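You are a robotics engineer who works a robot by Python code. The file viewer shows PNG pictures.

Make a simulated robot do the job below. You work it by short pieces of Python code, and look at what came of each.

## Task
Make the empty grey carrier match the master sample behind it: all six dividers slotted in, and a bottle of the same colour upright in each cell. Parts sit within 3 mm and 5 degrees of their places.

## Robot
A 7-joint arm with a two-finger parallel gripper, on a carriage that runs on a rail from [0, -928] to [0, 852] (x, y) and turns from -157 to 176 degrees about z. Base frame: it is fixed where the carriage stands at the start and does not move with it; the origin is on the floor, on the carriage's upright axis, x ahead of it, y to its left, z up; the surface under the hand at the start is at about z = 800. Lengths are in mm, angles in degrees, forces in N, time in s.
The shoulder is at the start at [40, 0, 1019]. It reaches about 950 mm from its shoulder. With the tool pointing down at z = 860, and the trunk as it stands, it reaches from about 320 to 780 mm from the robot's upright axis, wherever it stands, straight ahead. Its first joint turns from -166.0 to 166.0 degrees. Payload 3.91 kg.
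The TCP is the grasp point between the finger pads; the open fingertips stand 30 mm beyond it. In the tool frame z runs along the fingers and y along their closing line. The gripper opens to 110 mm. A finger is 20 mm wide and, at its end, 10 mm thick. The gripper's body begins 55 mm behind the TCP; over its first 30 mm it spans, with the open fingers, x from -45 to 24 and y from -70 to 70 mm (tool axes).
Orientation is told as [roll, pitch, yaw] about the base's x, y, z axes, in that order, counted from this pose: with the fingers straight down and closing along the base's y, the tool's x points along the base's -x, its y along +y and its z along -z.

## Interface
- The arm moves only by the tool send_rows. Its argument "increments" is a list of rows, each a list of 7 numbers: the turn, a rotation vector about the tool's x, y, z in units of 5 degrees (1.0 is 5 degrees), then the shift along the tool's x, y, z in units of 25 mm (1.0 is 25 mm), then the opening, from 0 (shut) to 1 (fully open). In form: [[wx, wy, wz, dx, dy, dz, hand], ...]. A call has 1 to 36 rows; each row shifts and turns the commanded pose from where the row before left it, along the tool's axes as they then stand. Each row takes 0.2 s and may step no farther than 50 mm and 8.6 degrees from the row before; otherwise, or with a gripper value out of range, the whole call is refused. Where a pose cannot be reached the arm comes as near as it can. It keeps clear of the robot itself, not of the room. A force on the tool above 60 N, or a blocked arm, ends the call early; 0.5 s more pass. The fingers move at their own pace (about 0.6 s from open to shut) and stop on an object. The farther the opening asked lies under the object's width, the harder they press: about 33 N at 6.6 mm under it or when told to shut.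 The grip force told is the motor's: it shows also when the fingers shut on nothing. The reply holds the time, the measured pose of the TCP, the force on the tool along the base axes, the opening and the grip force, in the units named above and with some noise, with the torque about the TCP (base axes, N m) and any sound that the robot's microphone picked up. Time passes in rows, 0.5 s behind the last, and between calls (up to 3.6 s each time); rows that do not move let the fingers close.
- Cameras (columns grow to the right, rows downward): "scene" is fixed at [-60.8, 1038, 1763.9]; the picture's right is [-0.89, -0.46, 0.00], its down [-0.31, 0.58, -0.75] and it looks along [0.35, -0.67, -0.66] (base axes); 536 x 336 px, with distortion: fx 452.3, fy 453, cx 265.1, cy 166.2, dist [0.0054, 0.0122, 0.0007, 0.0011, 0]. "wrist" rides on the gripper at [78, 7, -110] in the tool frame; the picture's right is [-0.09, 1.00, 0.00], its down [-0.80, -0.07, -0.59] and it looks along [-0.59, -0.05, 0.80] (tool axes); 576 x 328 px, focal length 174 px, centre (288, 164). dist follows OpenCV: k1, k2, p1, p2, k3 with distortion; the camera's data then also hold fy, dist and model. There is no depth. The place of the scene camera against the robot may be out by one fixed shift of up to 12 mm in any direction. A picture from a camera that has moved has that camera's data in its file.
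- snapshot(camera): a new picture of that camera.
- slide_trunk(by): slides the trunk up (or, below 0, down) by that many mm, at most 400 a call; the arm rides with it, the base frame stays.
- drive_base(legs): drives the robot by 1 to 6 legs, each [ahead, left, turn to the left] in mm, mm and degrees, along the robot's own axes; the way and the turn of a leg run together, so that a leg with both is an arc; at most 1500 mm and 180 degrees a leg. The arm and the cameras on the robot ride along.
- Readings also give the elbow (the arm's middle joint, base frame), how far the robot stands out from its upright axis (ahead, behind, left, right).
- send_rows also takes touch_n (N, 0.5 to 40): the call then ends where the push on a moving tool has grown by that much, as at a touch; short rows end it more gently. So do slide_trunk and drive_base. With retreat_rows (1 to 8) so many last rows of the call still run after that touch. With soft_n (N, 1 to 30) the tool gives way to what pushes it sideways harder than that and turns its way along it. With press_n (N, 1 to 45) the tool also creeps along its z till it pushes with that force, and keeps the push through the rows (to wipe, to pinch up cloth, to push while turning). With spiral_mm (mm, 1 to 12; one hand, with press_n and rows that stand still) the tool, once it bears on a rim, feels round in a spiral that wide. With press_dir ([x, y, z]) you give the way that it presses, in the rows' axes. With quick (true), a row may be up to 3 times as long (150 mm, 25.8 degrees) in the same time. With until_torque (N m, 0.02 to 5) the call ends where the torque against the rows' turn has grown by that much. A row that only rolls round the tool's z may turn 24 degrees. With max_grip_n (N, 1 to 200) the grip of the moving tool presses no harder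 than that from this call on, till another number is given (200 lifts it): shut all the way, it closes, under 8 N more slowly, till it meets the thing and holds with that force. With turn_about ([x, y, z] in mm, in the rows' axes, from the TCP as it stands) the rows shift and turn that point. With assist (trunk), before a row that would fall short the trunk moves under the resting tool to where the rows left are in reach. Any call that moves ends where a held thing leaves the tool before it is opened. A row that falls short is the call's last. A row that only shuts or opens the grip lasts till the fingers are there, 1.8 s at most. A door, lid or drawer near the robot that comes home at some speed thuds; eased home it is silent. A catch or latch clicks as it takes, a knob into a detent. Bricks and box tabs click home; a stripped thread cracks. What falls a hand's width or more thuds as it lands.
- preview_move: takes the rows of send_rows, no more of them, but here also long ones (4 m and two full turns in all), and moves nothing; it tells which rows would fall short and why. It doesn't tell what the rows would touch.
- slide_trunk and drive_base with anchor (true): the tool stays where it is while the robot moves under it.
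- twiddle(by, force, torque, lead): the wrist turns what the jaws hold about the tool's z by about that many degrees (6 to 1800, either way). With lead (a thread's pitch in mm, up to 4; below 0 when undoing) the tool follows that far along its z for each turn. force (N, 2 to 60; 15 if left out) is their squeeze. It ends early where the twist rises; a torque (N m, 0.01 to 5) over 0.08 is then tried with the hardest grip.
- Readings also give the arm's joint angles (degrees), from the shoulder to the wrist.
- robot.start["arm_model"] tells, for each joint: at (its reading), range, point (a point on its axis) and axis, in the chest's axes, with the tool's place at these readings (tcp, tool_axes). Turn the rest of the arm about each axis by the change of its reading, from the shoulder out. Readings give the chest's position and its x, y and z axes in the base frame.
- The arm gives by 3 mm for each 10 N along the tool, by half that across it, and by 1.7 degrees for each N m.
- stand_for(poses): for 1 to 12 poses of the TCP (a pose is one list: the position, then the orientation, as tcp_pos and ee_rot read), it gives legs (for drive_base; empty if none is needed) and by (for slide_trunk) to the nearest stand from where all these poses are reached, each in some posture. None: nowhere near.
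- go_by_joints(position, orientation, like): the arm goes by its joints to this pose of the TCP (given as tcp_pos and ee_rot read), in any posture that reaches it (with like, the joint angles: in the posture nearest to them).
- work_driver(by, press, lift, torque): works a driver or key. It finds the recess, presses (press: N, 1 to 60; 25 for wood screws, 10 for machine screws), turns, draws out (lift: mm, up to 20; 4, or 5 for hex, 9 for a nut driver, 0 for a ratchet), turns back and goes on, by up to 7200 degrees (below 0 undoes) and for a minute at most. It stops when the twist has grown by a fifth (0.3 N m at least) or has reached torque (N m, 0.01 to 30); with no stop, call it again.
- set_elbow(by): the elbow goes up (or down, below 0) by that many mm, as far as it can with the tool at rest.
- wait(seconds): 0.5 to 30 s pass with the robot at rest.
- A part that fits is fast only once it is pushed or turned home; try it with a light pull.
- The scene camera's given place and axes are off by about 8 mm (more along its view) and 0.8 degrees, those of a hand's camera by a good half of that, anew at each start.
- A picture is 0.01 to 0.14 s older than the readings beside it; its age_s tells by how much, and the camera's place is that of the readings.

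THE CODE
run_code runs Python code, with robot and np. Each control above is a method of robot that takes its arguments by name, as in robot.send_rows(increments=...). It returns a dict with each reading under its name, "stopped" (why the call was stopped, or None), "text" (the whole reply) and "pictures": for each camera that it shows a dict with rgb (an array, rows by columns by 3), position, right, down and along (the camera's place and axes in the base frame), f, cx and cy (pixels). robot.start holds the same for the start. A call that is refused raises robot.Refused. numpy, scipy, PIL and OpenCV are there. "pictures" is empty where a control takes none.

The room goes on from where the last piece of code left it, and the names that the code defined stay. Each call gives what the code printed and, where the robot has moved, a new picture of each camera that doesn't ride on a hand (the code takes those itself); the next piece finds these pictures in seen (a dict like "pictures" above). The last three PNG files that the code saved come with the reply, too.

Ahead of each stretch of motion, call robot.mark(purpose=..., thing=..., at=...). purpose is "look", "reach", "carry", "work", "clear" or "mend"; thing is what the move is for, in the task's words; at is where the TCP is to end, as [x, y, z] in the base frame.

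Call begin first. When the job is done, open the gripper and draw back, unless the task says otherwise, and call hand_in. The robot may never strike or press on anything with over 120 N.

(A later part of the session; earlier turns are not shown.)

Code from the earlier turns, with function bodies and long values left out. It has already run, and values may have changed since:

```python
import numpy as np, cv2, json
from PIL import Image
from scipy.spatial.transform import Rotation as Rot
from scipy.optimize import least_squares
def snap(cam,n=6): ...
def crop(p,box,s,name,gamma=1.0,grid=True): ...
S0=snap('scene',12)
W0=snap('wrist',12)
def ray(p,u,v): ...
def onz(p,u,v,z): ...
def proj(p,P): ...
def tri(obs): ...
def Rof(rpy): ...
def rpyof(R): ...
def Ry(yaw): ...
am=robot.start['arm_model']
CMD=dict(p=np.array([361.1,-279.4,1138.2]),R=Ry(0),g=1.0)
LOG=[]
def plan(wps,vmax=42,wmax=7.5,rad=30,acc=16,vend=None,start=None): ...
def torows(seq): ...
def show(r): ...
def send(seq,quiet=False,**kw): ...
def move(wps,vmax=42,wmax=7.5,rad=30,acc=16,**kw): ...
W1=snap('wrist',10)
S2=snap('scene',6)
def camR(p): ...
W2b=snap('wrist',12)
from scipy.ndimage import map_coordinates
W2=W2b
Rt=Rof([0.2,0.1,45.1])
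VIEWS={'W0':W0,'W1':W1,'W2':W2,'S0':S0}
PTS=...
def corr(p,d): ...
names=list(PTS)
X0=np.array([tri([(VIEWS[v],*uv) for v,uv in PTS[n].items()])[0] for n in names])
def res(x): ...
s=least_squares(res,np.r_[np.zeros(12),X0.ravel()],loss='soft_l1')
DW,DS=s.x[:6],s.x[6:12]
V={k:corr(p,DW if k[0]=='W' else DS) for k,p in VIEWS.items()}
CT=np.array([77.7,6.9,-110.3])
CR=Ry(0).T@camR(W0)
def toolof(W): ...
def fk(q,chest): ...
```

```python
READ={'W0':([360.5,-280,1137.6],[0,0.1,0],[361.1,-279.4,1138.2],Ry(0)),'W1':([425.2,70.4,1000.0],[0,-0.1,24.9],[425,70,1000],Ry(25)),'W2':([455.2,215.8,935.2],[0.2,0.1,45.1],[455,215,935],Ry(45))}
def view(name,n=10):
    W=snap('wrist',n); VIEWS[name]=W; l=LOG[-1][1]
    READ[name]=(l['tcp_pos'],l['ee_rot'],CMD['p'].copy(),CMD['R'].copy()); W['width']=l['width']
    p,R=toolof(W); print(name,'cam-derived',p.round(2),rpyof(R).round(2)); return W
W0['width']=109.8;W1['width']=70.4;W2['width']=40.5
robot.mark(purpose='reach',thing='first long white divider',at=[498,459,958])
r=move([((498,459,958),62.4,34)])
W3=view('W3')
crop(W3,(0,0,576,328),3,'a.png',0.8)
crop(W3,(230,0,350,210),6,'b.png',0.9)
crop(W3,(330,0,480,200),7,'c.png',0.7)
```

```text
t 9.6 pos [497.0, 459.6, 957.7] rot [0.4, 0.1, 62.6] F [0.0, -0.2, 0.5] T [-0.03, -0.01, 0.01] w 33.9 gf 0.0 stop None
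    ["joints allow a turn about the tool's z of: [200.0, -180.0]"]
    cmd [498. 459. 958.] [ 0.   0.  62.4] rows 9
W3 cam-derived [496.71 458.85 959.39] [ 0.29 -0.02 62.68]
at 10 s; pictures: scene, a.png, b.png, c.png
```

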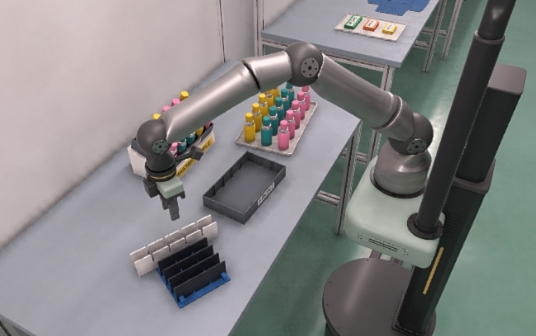

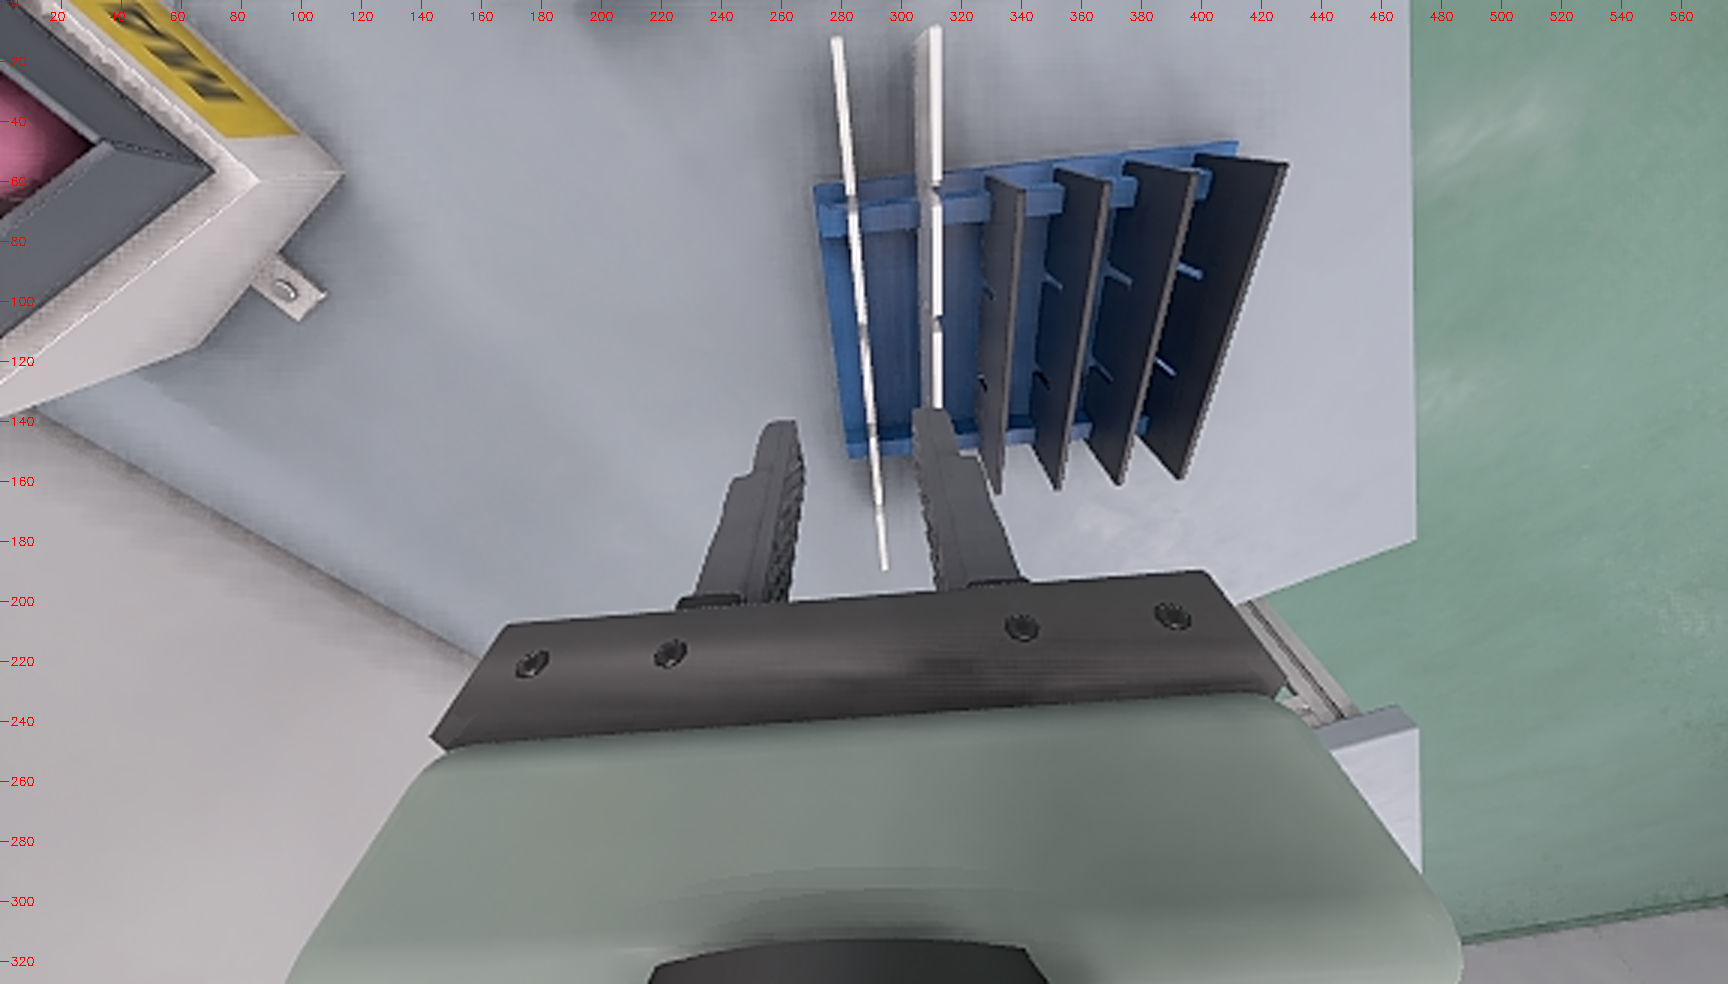

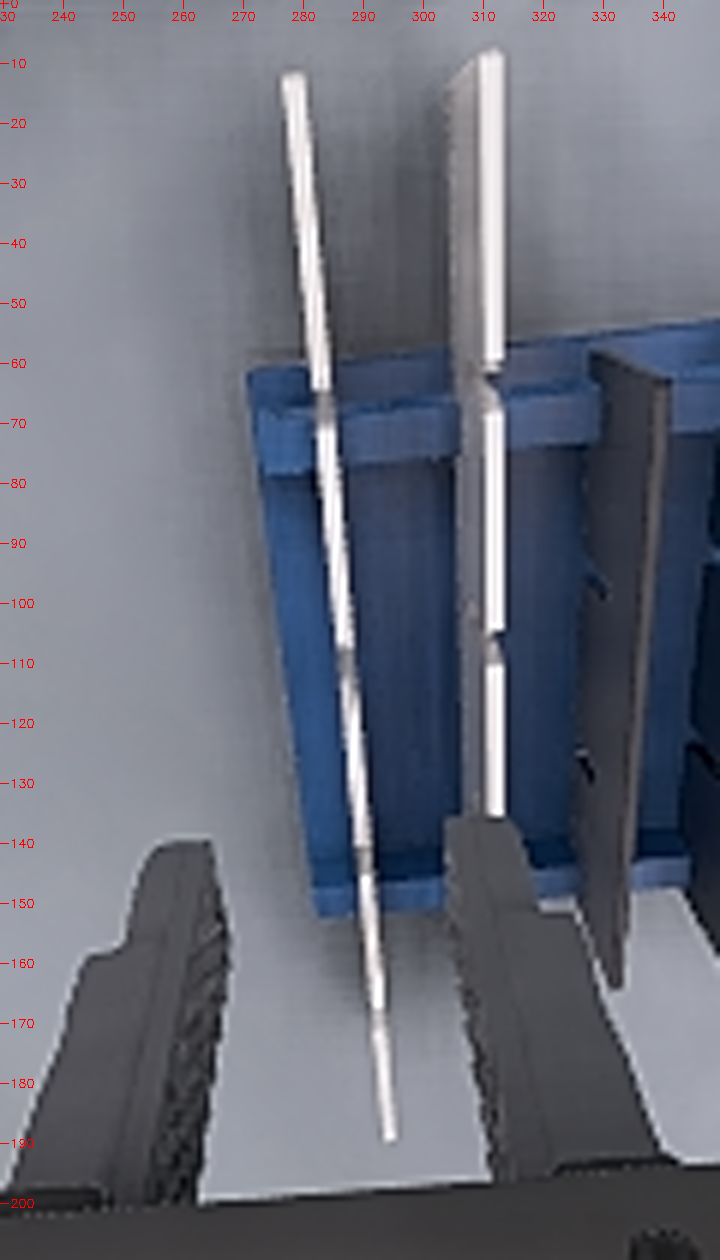

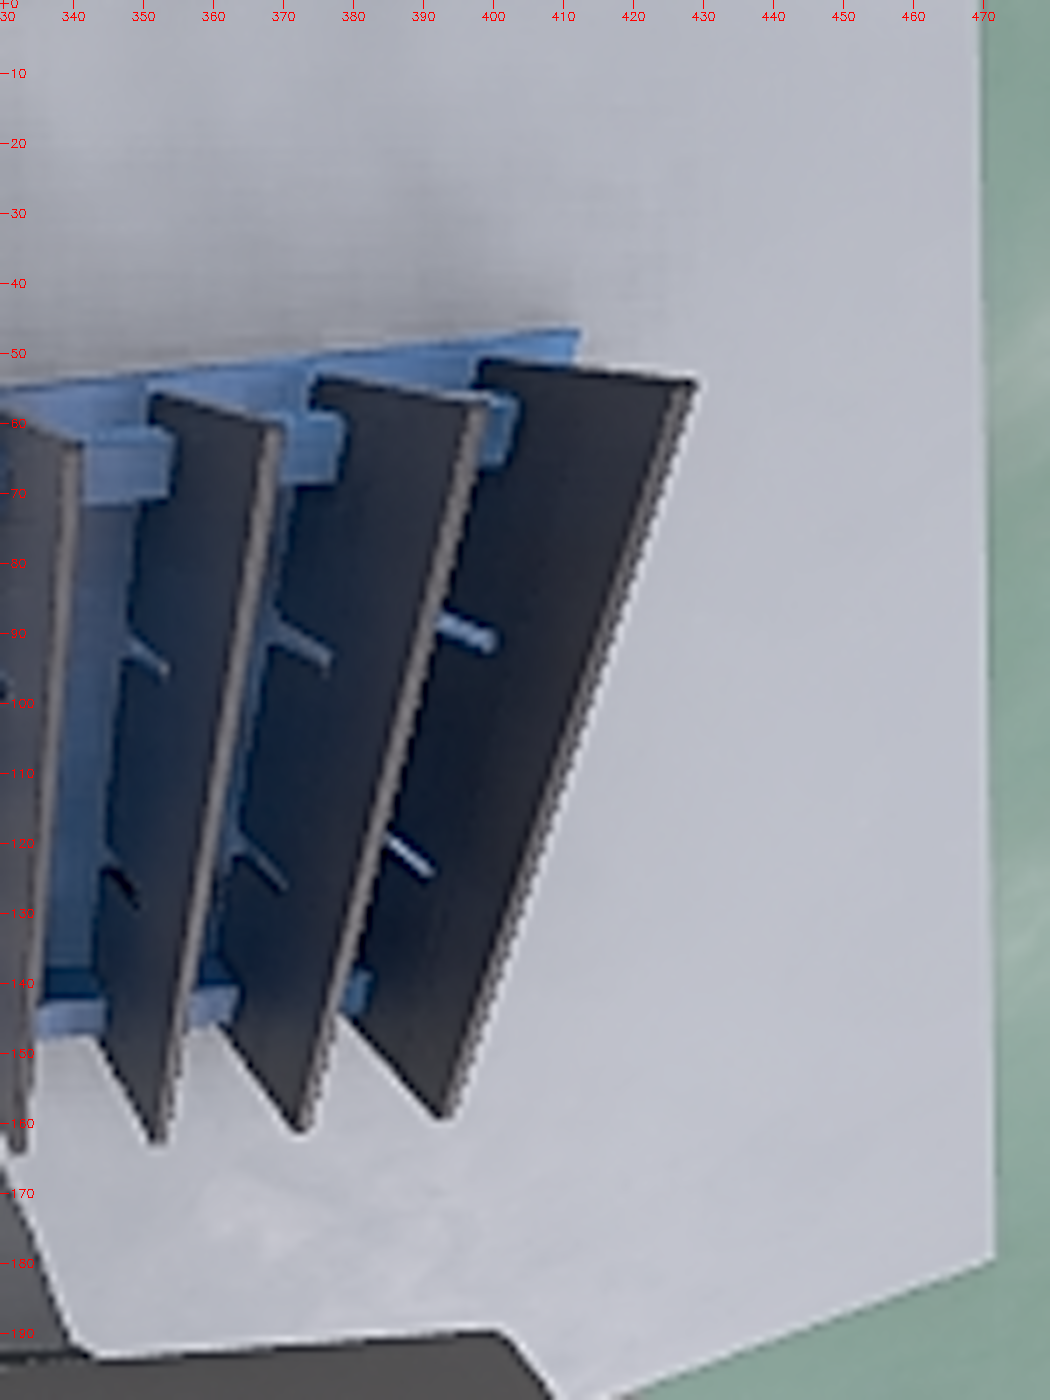

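```python
def tiles(items,name,s=14,h=12,gamma=0.7,cols=4,marks=None):
    T=[]
    for k,(p,(u,v)) in enumerate(items):
        im=p['f32']; x0=int(round(u))-h;y0=int(round(v))-h
        pad=cv2.copyMakeBorder(im,40,40,40,40,cv2.BORDER_CONSTANT)
        c=cv2.resize(pad[y0+40:y0+40+2*h,x0+40:x0+40+2*h],None,fx=s,fy=s,interpolation=cv2.INTER_CUBIC)
        c=(np.clip(c/255,0,1)**gamma*255).astype(np.uint8).copy()
        for x in range(x0,x0+2*h):
            X=int((x-x0+.5)*s); cv2.line(c,(X,0),(X,8 if x%5==0 else 3),(255,0,0),1)
            if x%5==0: cv2.putText(c,str(x),(X-12,20),cv2.FONT_HERSHEY_SIMPLEX,0.4,(255,0,0),1)
        for y in range(y0,y0+2*h):
            Y=int((y-y0+.5)*s); cv2.line(c,(0,Y),(8 if y%5==0 else 3,Y),(255,0,0),1)
            if y%5==0: cv2.putText(c,str(y),(10,Y+4),cv2.FONT_HERSHEY_SIMPLEX,0.4,(255,0,0),1)
        cv2.drawMarker(c,(int((u-x0+.5)*s),int((v-y0+.5)*s)),(0,255,0),cv2.MARKER_CROSS,10,1)
        c[-1]=255;c[:,-1]=255;T.append(c)
    while len(T)%cols: T.append(np.zeros_like(T[0]))
    Image.fromarray(np.vstack([np.hstack(T[i:i+cols]) for i in range(0,len(T),cols)])).save(name)
FT={'W0':((223.8,143.5),(346,132.3)),'W1':((245,141.5),(323.8,134)),'W2':((261,140.3),(307.5,135.6)),'W3':((264.7,139.7),(303.8,135.8))}
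it=[(VIEWS[k],uv) for k in FT for uv in FT[k]]+[(W3,uv) for uv in [(176.8,221.2),(390.3,204.8),(223,217.3),(340.3,208.6),(168.5,207.3),(401,189.7),(143,245),(429,225)]]
tiles(it,'a.png')
E3={'w1n':(278.3,11.4),'w1f':(294.4,189.6),'w2n':(311.3,7.8),'k1n':(339.7,62.5),'k2n':(368.7,60),'k3n':(398,57),'k4n':(427.5,54.3),'k1f':(332,164.3),'k2f':(352.2,162.9),'k3f':(372.8,161.5),'k4f':(393.4,159.5)}
tiles([(W3,uv) for uv in E3.values()]+[(W3,(471.5,180))],'b.png')
```

```text
at 10 s; pictures: a.png, b.png
```

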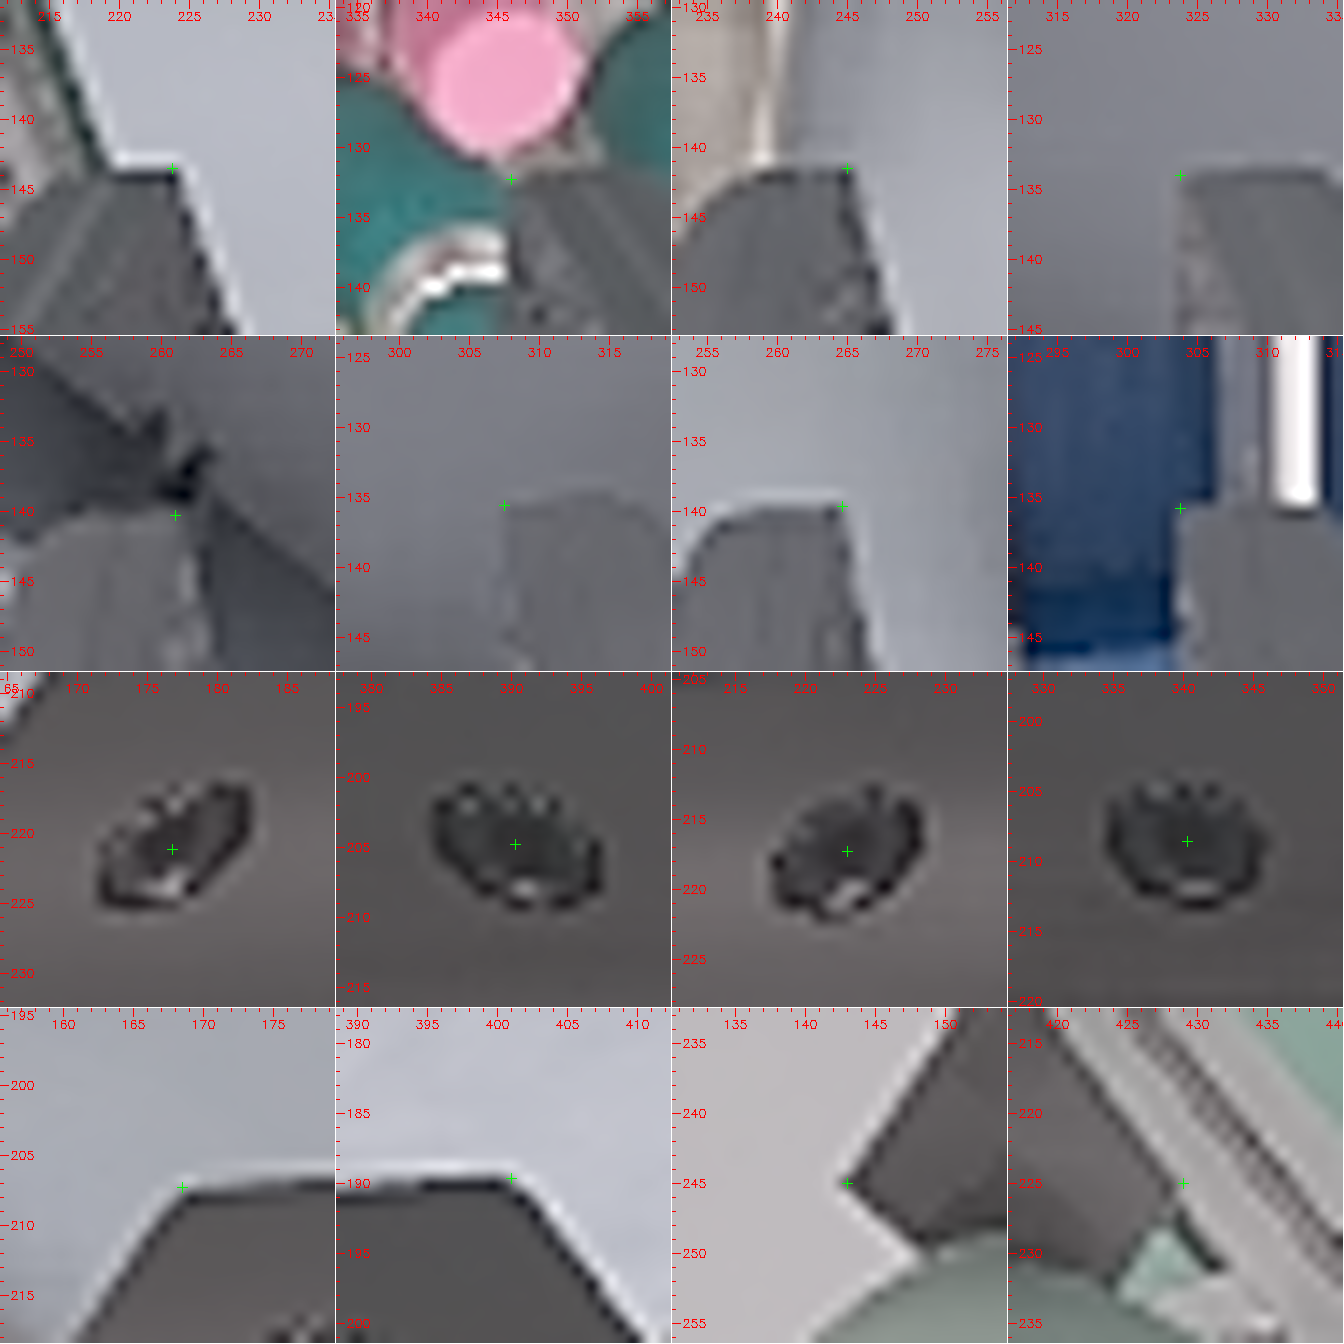

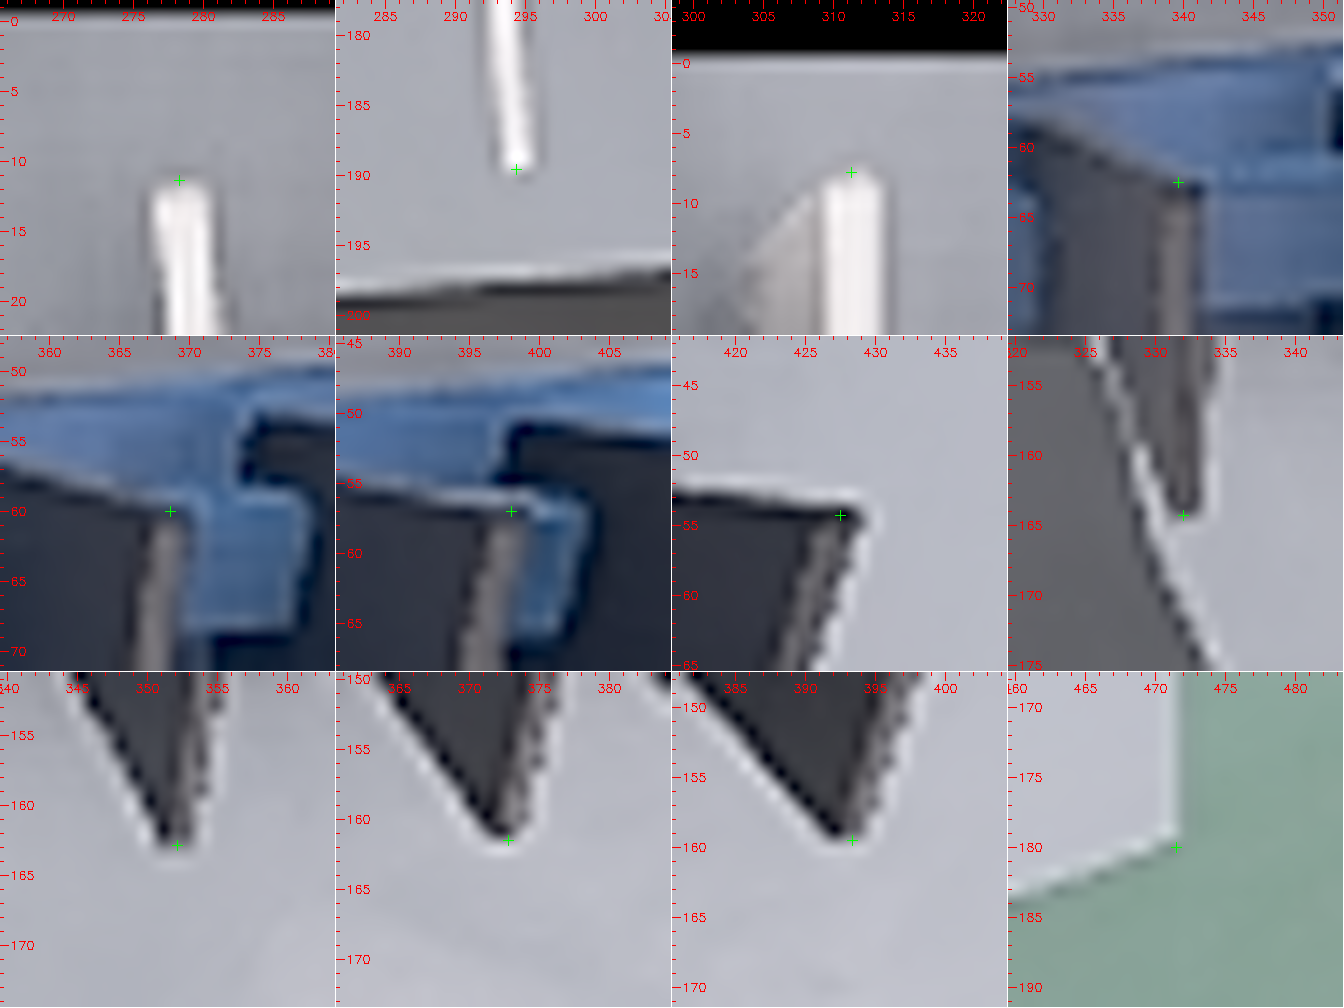

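```python
for k,uv in E3.items(): PTS[k]['W3']=uv
PTS['w1f']['W3']=(294.3,190.0); PTS['w1n']['W3']=(278.5,11.5); PTS['k4n']['W3']=(427.7,53.9)
FT={'W0':((224.2,143.5),(345.8,132.3)),'W1':((245.3,141.4),(323.6,134)),'W2':((261.3,139.8),(307.5,135.5)),'W3':((264.8,139.6),(303.7,135.8))}
SYM=[((176.9,221.1),(390.4,205.0)),((223,217.3),(340.2,208.8)),((168.3,207.4),(401.2,189.7)),((142.7,245),(429,225.3))]
PAR={};PRI={}
def addp(n,v,sig=None,mean=None):
    PAR[n]=np.atleast_1d(np.array(v,float))
    if sig is not None: PRI[n]=(np.atleast_1d(np.array(v if mean is None else mean,float)),np.atleast_1d(np.array(sig,float)))
addp('dw',DW,[.6]*3+[4]*3,np.zeros(6)); addp('ds',DS,[.8]*3+[12]*3,np.zeros(6))
addp('car',[450.5,195.7,-3.6]); addp('cdim',[71.7,118.4,2.5,835,796],[5,5,2,20,20]); addp('zt',792,20)
addp('wl',116,10); addp('kl',68,10); addp('zw',858,20); addp('zk',858,20); addp('zcap',899,20); addp('rcap',12,5)
XP=dict(zip(names,s.x[12:].reshape(-1,3)))
for d in ['w1','w2','k1','k2','k3','k4']:
    c=(XP[d+'n']+XP[d+'f'])/2; addp(d,[c[0],c[1],62.4],[20,20,5])
for i in range(5):
    for c,o in zip('PTY',[(435.6,-40.6),(497.4,-32.5),(559.2,-25.1)]): addp(c+str(i),[o[0]+8*i,o[1]-60.2*i],[5,5])
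addp('tip',[10,30,0],[0.7,0.5,0.5])
for i in range(4): addp('sym%d'%i,[24,50,-60],[20,50,20])
PAR['sym0'][:]=[24,52,-60];PAR['sym1'][:]=[24,28,-60];PAR['sym2'][:]=[24,60,-55];PAR['sym3'][:]=[24,60,-70]
addp('tedge',[250,0],[50,5]); addp('tend',[850],[200])
def addview(k):
    if 'v'+k not in PAR: addp('v'+k,np.zeros(6),[.1]*3+[.6]*3)
for k in VIEWS:
    if k[0]=='W': addview(k)
def cam(P,k):
    W=VIEWS[k]
    if k[0]=='S': return corr(W,P['ds'])
    p,R=toolpose(P,k); return toolcam(P,W,p,R)
def toolpose(P,k):
    W=VIEWS[k]
    if 'tp' not in W: W['tp']=toolof(W)
    p,R=W['tp']; d=P.get('v'+k,np.zeros(6))
    return p+d[3:],Rot.from_rotvec(np.radians(d[:3])).as_matrix()@R
U_,_,V_=np.linalg.svd(CR); CR=U_@V_
def toolcam(P,W,p=np.zeros(3),R=np.eye(3)):
    d=P['dw']; Q=R@CR@Rot.from_rotvec(np.radians(d[:3])).as_matrix()
    return dict(position=p+R@(CT+CR@d[3:]),right=Q[:,0],down=Q[:,1],along=Q[:,2],f=W['f'],cx=W['cx'],cy=W['cy'])
def cw(P,u,v,z,key='car'):
    c=P[key];a=np.radians(c[2]); return np.array([c[0]+u*np.cos(a)-v*np.sin(a),c[1]+u*np.sin(a)+v*np.cos(a),z])
SG={'A':(1,1),'B':(-1,1),'C':(-1,-1),'D':(1,-1)}
def pt(P,n):
    if n[0]=='c':
        a,b,t,zt,zf=P['cdim'];su,sv=SG[n[1]];m=n[2:]
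        if m=='': return cw(P,su*a,sv*b,zt)
        if m=='b': return cw(P,su*a,sv*b,P['zt'][0])
        if m=='i': return cw(P,su*(a-t),sv*(b-t),zt)
        if m=='f': return cw(P,su*(a-t),sv*(b-t),zf)
    if n[0] in 'wk':
        c=P[n[:2]];L=P[n[0]+'l'][0]*(1 if n[2]=='f' else -1);a=np.radians(c[2])
        return np.array([c[0]+L*np.cos(a),c[1]+L*np.sin(a),P['z'+n[0]][0]])
    if n[0] in 'PTY': return np.r_[P[n],P['zcap']]
    if n[0]=='e':
        y=float(n[1:]); return np.array([P['tedge'][0]+y*np.radians(P['tedge'][1]),y,P['zt'][0]])
    return P[n]
LINES=[] # (view,a,b,uv,sigma)
EXTRA=[]
def resid(P,detail=False):
    C={k:cam(P,k) for k in VIEWS}; r={}
    for n,o in PTS.items():
        X=pt(P,n)
        for v,uv in o.items():
            if v in C: r[n+'@'+v]=(proj(C[v],X)[0]-uv)/(0.6 if v[0]=='S' else (0.7 if n[0]=='c' else 0.4))
    for i,(v,a,b,uv,sg) in enumerate(LINES):
        A,B=proj(C[v],[pt(P,a),pt(P,b)]);d=(B-A)/np.linalg.norm(B-A)
        r['L%s-%s@%s'%(a,b,v)]=((uv-A)@np.array([-d[1],d[0]]))/sg
    tc=toolcam(P,W0)
    for k,(l,rr) in FT.items():
        h=VIEWS[k]['width']/2+P['tip'][2]
        r['tip'+k]=(proj(tc,[[P['tip'][0],-h,P['tip'][1]],[P['tip'][0],h,P['tip'][1]]])-[l,rr]).ravel()/0.3
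    for i,(l,rr) in enumerate(SYM):
        x,y,z=P['sym%d'%i]; r['sym%d'%i]=(proj(tc,[[x,-y,z],[x,y,z]])-[l,rr]).ravel()/0.4
    for f in EXTRA: r.update(f(P,C))
    for n,(m,sg) in PRI.items(): r['pri'+n]=(P[n]-m)/sg
    return r if detail else np.concatenate(list(r.values()))
def solve(free=None,verbose=True):
    keys=[k for k in PAR if free is None or k in free];sz=np.cumsum([0]+[len(PAR[k]) for k in keys])
    def un(x):
        P=dict(PAR); P.update({k:x[sz[i]:sz[i+1]] for i,k in enumerate(keys)}); return P
    o=least_squares(lambda x:resid(un(x)),np.concatenate([PAR[k] for k in keys]),loss='soft_l1',f_scale=1.5,x_scale='jac',max_nfev=30)
    PAR.update(un(o.x)); sd=np.sqrt(np.diag(np.linalg.pinv(o.jac.T@o.jac))); SD={k:sd[sz[i]:sz[i+1]] for i,k in enumerate(keys)}
    if verbose:
        for k in keys:
            if k[0] not in 'PTY': print(k,PAR[k].round(2),'+-',SD[k].round(2))
        print('cost',o.cost,len(o.fun)); print({k:v.round(1).tolist() for k,v in resid(PAR,True).items() if np.abs(v).max()>2})
    return SD
import time;t0=time.time();SD=solve();print(time.time()-t0)
```

```text
dw [ 0.09  0.65  0.79  0.92 -1.8  -2.09] +- [0.15 0.11 0.07 0.31 1.42 1.24]
ds [-0.74 -0.23  0.13 11.29 -5.66  1.92] +- [0.24 0.29 0.25 7.02 6.03 5.03]
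car [442.72 194.75  -3.54] +- [1.22 1.14 0.16]
cdim [ 70.95 117.07   2.5  838.95 796.  ] +- [ 0.41  0.54  2.    1.51 20.  ]
zt [796.57] +- [2.2]
wl [114.65] +- [0.56]
kl [67.47] +- [0.32]
zw [859.16] +- [1.36]
zk [859.4] +- [1.37]
zcap [902.01] +- [1.45]
rcap [12.] +- [5.]
w1 [500.65 475.07  62.21] +- [1.09 1.62 0.19]
w2 [473.83 489.3   62.32] +- [1.09 1.64 0.25]
k1 [446.97 502.25  62.29] +- [1.   1.61 0.26]
k2 [420.3  516.77  62.27] +- [0.97 1.63 0.26]
k3 [393.38 530.98  62.47] +- [0.94 1.66 0.24]
k4 [366.47 544.84  62.55] +- [0.93 1.69 0.24]
tip [ 6.58 30.03  0.55] +- [1.52 0.5  0.24]
sym0 [ 18.89  46.52 -62.73] +- [1.91 1.2  1.42]
sym1 [ 19.27  25.41 -62.95] +- [1.93 0.74 1.54]
sym2 [ 17.87  56.13 -53.5 ] +- [1.97 1.4  1.55]
sym3 [ 17.57  56.58 -72.37] +- [1.92 1.35 1.21]
tedge [250.   0.] +- [50.  5.]
tend [850.] +- [200.]
vW0 [ 0.   -0.07  0.1   0.24 -0.15  0.82] +- [0.08 0.1  0.09 0.59 0.58 0.81]
vW1 [-0.04  0.06 -0.02  0.43 -0.31 -0.73] +- [0.08 0.1  0.07 0.51 0.51 0.55]
vW2 [-0.02 -0.02  0.04 -0.15 -0.13 -0.19] +- [0.08 0.1  0.08 0.45 0.49 0.5 ]
vW3 [ 0.   -0.03 -0.06  0.27  0.29  0.13] +- [0.1  0.1  0.09 0.54 0.6  0.53]
cost 47.14918837627675 328
{'pritip': [-4.9, 0.1, 1.1]}
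13.239215612411499
at 10 s; pictures: none, as the robot has not moved
```

```python
def gmask(W):
    m=np.zeros((328,576),np.uint8); tc=toolcam(PAR,W0); h=W['width']/2
    for sgn in(-1,1):
        c=[[x,sgn*y,z] for x in(-13,11) for (y,z) in((h-1,31),(h+12,31),(h+17,8),(h+19,-55),(h-1,-55))]
        cv2.fillConvexPoly(m,cv2.convexHull(proj(tc,c).round().astype(np.int32)),1)
    cv2.fillPoly(m,[np.array([(150,200),(420,184),(432,228),(492,320),(492,328),(92,328),(138,240)],np.int32)],1)
    return cv2.dilate(m,np.ones((5,5),np.uint8))
def findedge(k,A,B,pol,t0=0.04,t1=0.96,rng=2.5,chan=None,thr=6,step=1.5,skip=None):
    """pol: 3D point on the brighter side, or 'ridge'"""
    W=VIEWS[k];C=cam(PAR,k);im=W['f32'].mean(2) if chan is None else W['f32']@np.array(chan,np.float32)
    m=gmask(W) if k[0]=='W' else np.zeros(im.shape,np.uint8)
    ts=np.linspace(t0,t1,1500);X=A+(B-A)*ts[:,None]
    ok=(X-C['position'])@C['along']>20
    if skip is not None: ok&=~skip(ts)
    if ok.sum()<5: return np.zeros((0,2))
    X=X[ok];uv=proj(C,X);ok=(uv[:,0]>4)&(uv[:,0]<im.shape[1]-5)&(uv[:,1]>4)&(uv[:,1]<im.shape[0]-5);uv=uv[ok];X=X[ok]
    if len(uv)<5: return np.zeros((0,2))
    d=uv[-1]-uv[0];d/=np.linalg.norm(d);n=np.array([-d[1],d[0]])
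    if not isinstance(pol,str):
        j=len(X)//2
        if (proj(C,X[j]+np.array(pol))[0]-uv[j])@n<0: n=-n
    out=[];last=None;ss=np.arange(-rng-2,rng+2.01,0.1)
    for q in uv:
        if last is not None and np.linalg.norm(q-last)<step: continue
        last=q
        if m[int(round(q[1])),int(round(q[0]))]: continue
        pr=np.mean([map_coordinates(im,[(q[1]+o*d[1]+ss*n[1]),(q[0]+o*d[0]+ss*n[0])],order=1,mode='nearest') for o in(-1,0,1)],0)
        from scipy.ndimage import gaussian_filter1d as gf
        g=-gf(pr,9,order=2,mode='nearest')*100 if isinstance(pol,str) else gf(pr,5,order=1,mode='nearest')*10
        g[np.abs(ss)>rng]=-1e9;i=np.argmax(g)
        if g[i]>thr and abs(ss[i])<rng-0.15: out.append(q+ss[i]*n)
    return np.array(out).reshape(-1,2)
def condense(uv,nseg=4):
    if len(uv)<8: return None
    c=uv.mean(0);d=np.linalg.svd(uv-c)[2][0];n=np.array([-d[1],d[0]]);t=(uv-c)@d;e=(uv-c)@n
    w=np.ones(len(t),bool)
    for it in range(6):
        co=np.polyfit(t[w],e[w],1);r=e-np.polyval(co,t);w=np.abs(r)<max(0.35,2.2*np.median(np.abs(r)))
    t,e=t[w],e[w];o=np.argsort(t);nseg=int(np.clip(len(t)//10,1,nseg))
    return np.array([c+t[i].mean()*d+e[i].mean()*n for i in np.array_split(o,nseg)])
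def addline(k,a,b,pol,sg=0.25,**kw):
    global LINES
    LINES[:]=[l for l in LINES if l[:3]!=(k,a,b)]
    uv=condense(findedge(k,pt(PAR,a),pt(PAR,b),pol,**kw))
    if uv is not None: LINES.append((k,a,b,uv,sg))
    return uv
def overlay(k,box,s,name,extra=[],gamma=0.7):
    crop(VIEWS[k],box,s,name,gamma);im=np.array(Image.open(name));C=cam(PAR,k)
    f=lambda q:(int(round((q[0]-box[0]+.5)*s)),int(round((q[1]-box[1]+.5)*s)))
    for l in LINES:
        if l[0]==k:
            for q in l[3]: cv2.circle(im,f(q),3,(255,0,0),-1)
    for e in extra:
        e=np.atleast_2d(e)
        if ((e-C['position'])@C['along']).min()<10: continue
        q=proj(C,e)
        if len(q)==1: cv2.drawMarker(im,f(q[0]),(0,255,0),cv2.MARKER_CROSS,10,1)
        for a,b in zip(q[:-1],q[1:]): cv2.line(im,f(a),f(b),(0,255,0),1)
    Image.fromarray(im).save(name)
for k,uvs in {'W0':[(180,33),(430,1)],'W1':[(415,1),(575,92)],'W2':[(455,2),(548.5,206)],'W3':[(469.5,2),(471.5,180)]}.items():
    print(k,[onz(cam(PAR,k),*uv,797).round(1) for uv in uvs])
```

```text
W0 [array([ 256.8, -485.5,  797. ]), array([253.1,  13.9, 797. ])]
W1 [array([253.4, 196. , 797. ]), array([250.4, 553.1, 797. ])]
W2 [array([252. , 285.6, 797. ]), array([250.5, 814.6, 797. ])]
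W3 [array([251.4, 482.8, 797. ]), array([251. , 818.6, 797. ])]
at 10 s; pictures: none, as the robot has not moved
```

```python
addp('tedge',[253,0],[50,5]); 
def car_lines(k,floor=True):
    C=cam(PAR,k)
    for a,b in ['AB','BC','CD','DA']:
        A,B=pt(PAR,'c'+a+'i'),pt(PAR,'c'+b+'i');mid=(A+B)/2;o=mid-cw(PAR,0,0,mid[2]);o/=np.linalg.norm(o)
        addline(k,'c'+a+'i','c'+b+'i',o,rng=1.5)
        if floor and (mid-C['position'])@o>40: addline(k,'c'+a+'f','c'+b+'f',-o,rng=2.5,sg=0.35,thr=4)
def tab_line(k): return addline(k,'e-470','e800',[1,0,0],t0=0,t1=1,rng=3,chan=(1,-1,1),sg=0.25)
PAR['cdim'][4]=799.5
for it in range(2):
    for k in ['W0','W1','W2']: car_lines(k)
    for k in ['W0','W1','W2','W3']: tab_line(k)
    for d in ['w1','w2']:
        addline('W3',d+'n',d+'f','ridge',t1=0.95 if d=='w1' else 0.5,thr=10,sg=0.3)
    for d in ['k1','k2','k3','k4']: pass
    PRI['tip']=(np.array([10,30,0.]),np.array([3,1,0.7]))
    SD=solve(verbose=it==1)
overlay('W2',(130,0,400,200),5,'a.png');overlay('W1',(260,0,576,200),5,'b.png');overlay('W0',(400,40,576,140),8,'c.png')
```

```text
dw [ 0.17  0.78  0.73  0.84  1.01 -0.94] +- [0.11 0.1  0.06 0.27 1.35 1.3 ]
ds [-0.76 -0.28  0.05 10.18 -5.61 -0.62] +- [0.24 0.29 0.25 6.89 5.91 4.9 ]
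car [444.37 196.97  -3.5 ] +- [1.1  1.02 0.11]
cdim [ 71.05 117.26   2.3  839.67 802.75] +- [0.29 0.4  0.23 1.49 1.57]
zt [796.78] +- [1.7]
wl [114.82] +- [0.54]
kl [67.59] +- [0.3]
zw [859.25] +- [1.5]
zk [859.61] +- [1.5]
zcap [901.66] +- [1.51]
rcap [12.] +- [5.]
w1 [502.08 477.59  62.37] +- [1.08 1.5  0.16]
w2 [475.   491.88  62.49] +- [1.05 1.53 0.2 ]
k1 [448.28 504.7   62.43] +- [1.   1.51 0.25]
k2 [421.5  519.21  62.4 ] +- [0.97 1.53 0.25]
k3 [394.48 533.42  62.59] +- [0.95 1.56 0.22]
k4 [367.45 547.27  62.65] +- [0.93 1.58 0.22]
tip [ 3.36 30.2   0.74] +- [1.39 0.97 0.23]
sym0 [ 16.56  46.09 -63.83] +- [1.82 1.17 1.61]
sym1 [ 17.32  25.01 -64.35] +- [1.83 0.7  1.69]
sym2 [ 15.27  55.88 -54.41] +- [1.89 1.38 1.74]
sym3 [ 14.96  56.3  -73.2 ] +- [1.82 1.32 1.43]
tedge [255.34  -0.39] +- [1.08 0.1 ]
tend [850.] +- [200.]
vW0 [-0.01 -0.06  0.11  0.11 -0.14  0.88] +- [0.07 0.09 0.07 0.55 0.56 0.8 ]
vW1 [-0.05  0.06 -0.04 -0.03 -0.11 -0.89] +- [0.07 0.09 0.06 0.44 0.41 0.49]
vW2 [-0.05 -0.03  0.07  0.01 -0.41 -0.13] +- [0.08 0.08 0.07 0.4  0.47 0.45]
vW3 [ 0.02 -0.02 -0.03  0.64  0.18  0.1 ] +- [0.09 0.08 0.08 0.61 0.56 0.5 ]
cost 51.15159894279186 415
{'pritip': [-2.2, 0.2, 1.1]}
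at 10 s; pictures: a.png, b.png, c.png
```

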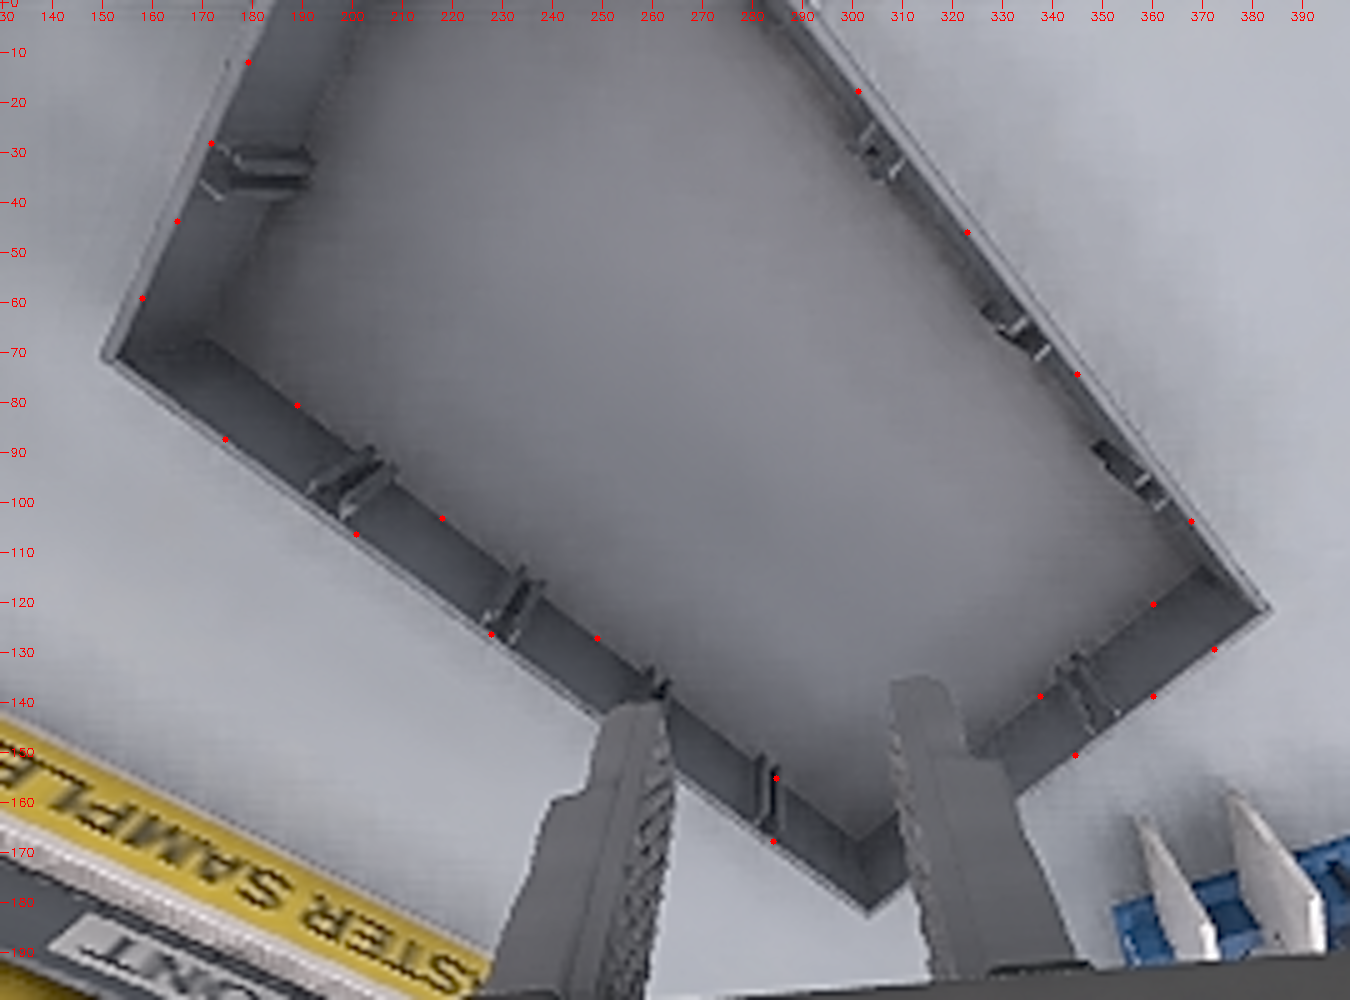

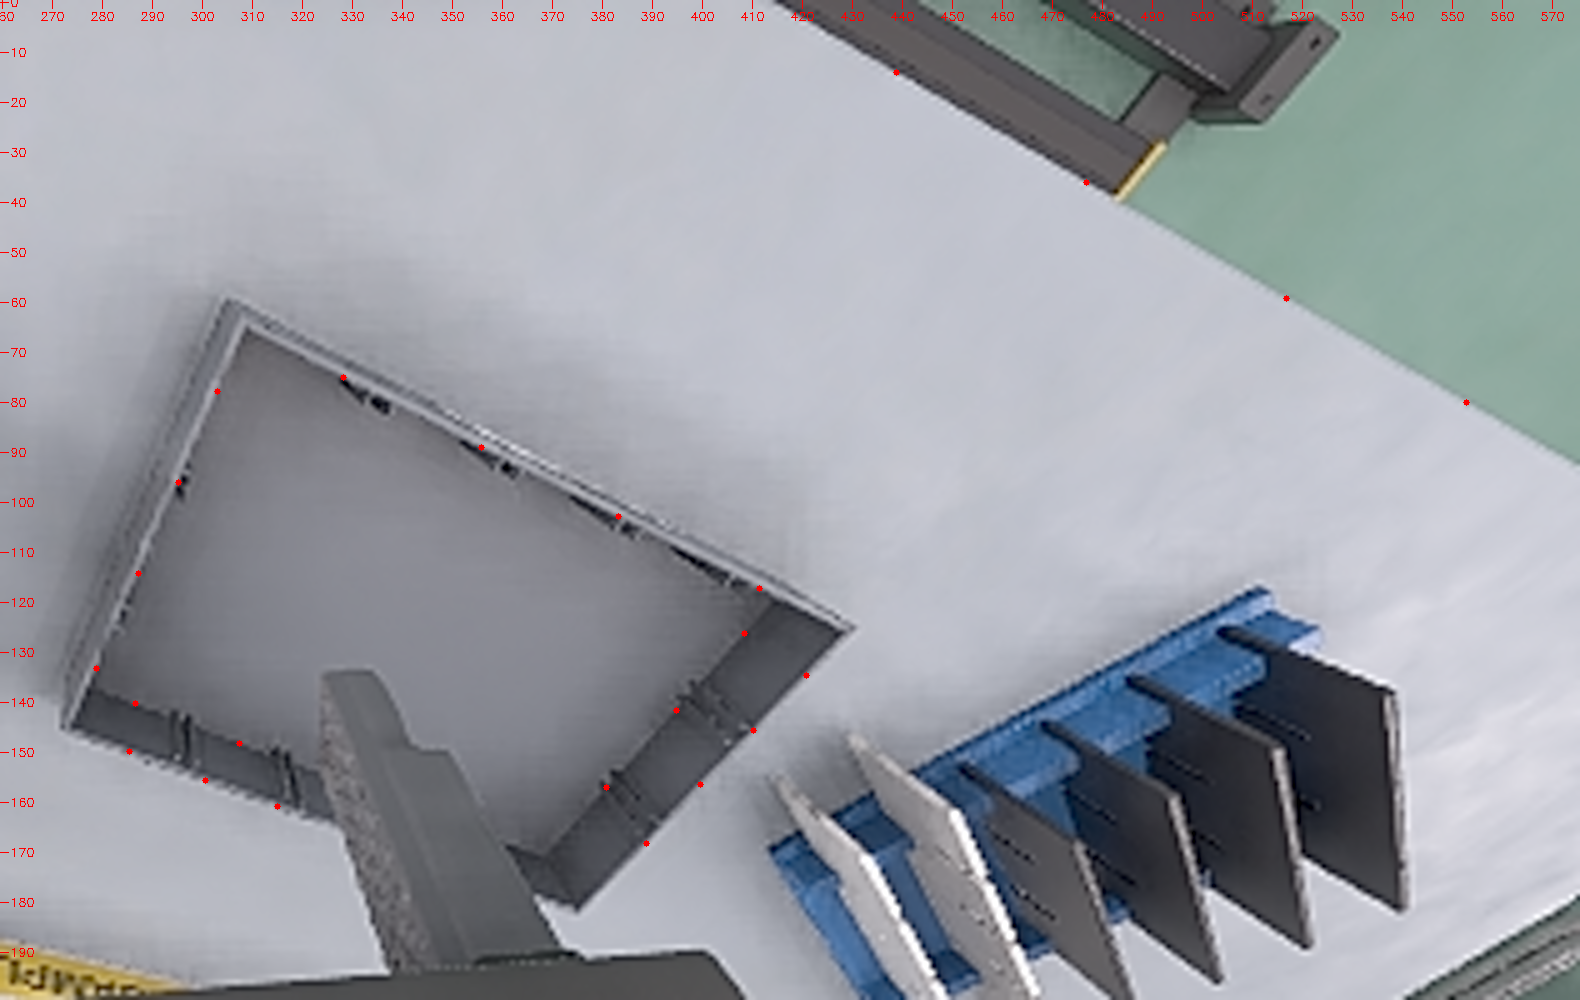

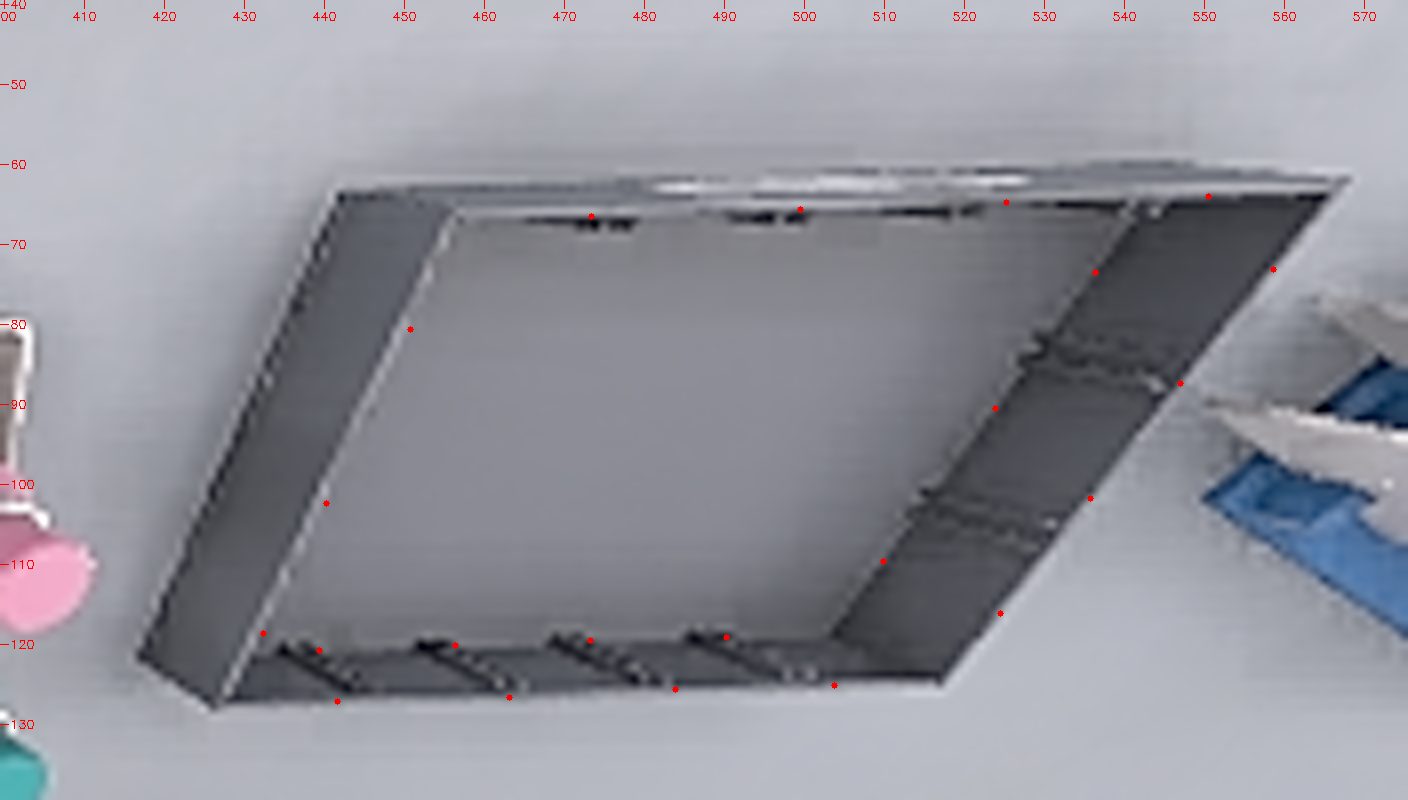

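```python
def rect_plane(C,im,O,ex,ey,rx,ry,s,gamma=0.6,grid=10):
    xs=np.arange(rx[0],rx[1],1/s);ys=np.arange(ry[0],ry[1],1/s);X,Y=np.meshgrid(xs,ys)
    P=np.array(O)+X.reshape(-1,1)*np.array(ex)+Y.reshape(-1,1)*np.array(ey);uv=proj(C,P).astype(np.float32)
    o=cv2.remap(im,uv[:,0].reshape(X.shape),uv[:,1].reshape(X.shape),cv2.INTER_CUBIC)
    o=(np.clip(o/255,0,1)**gamma*255).astype(np.uint8).copy()
    if grid:
        for x in range(int(np.ceil(rx[0]/grid))*grid,int(rx[1]),grid):
            u=int((x-rx[0])*s);cv2.line(o,(u,0),(u,10),(255,0,0),1);cv2.putText(o,str(x),(u-10,22),0,0.4,(255,0,0),1)
            for y in range(int(np.ceil(ry[0]/grid))*grid,int(ry[1]),grid): cv2.circle(o,(u,int((y-ry[0])*s)),1,(255,0,0),-1)
        for y in range(int(np.ceil(ry[0]/grid))*grid,int(ry[1]),grid):
            v=int((y-ry[0])*s);cv2.line(o,(0,v),(10,v),(255,0,0),1);cv2.putText(o,str(y),(12,v+4),0,0.4,(255,0,0),1)
    return o
tc=toolcam(PAR,W0)
ims=[rect_plane(tc,W['f32'],[0,sg*(W['width']/2+0.5),0],[1,0,0],[0,0,1],(-30,25),(-50,45),8) for W in(W0,W1) for sg in(-1,1)]
Image.fromarray(np.hstack(ims)).save('a.png')
S3=snap('scene',8)
crop(S3,(140,170,200,230),16,'b.png',0.7); crop(S2,(215,130,265,180),16,'c.png',0.7)
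```

```text
at 10 s; pictures: a.png, b.png, c.png
```

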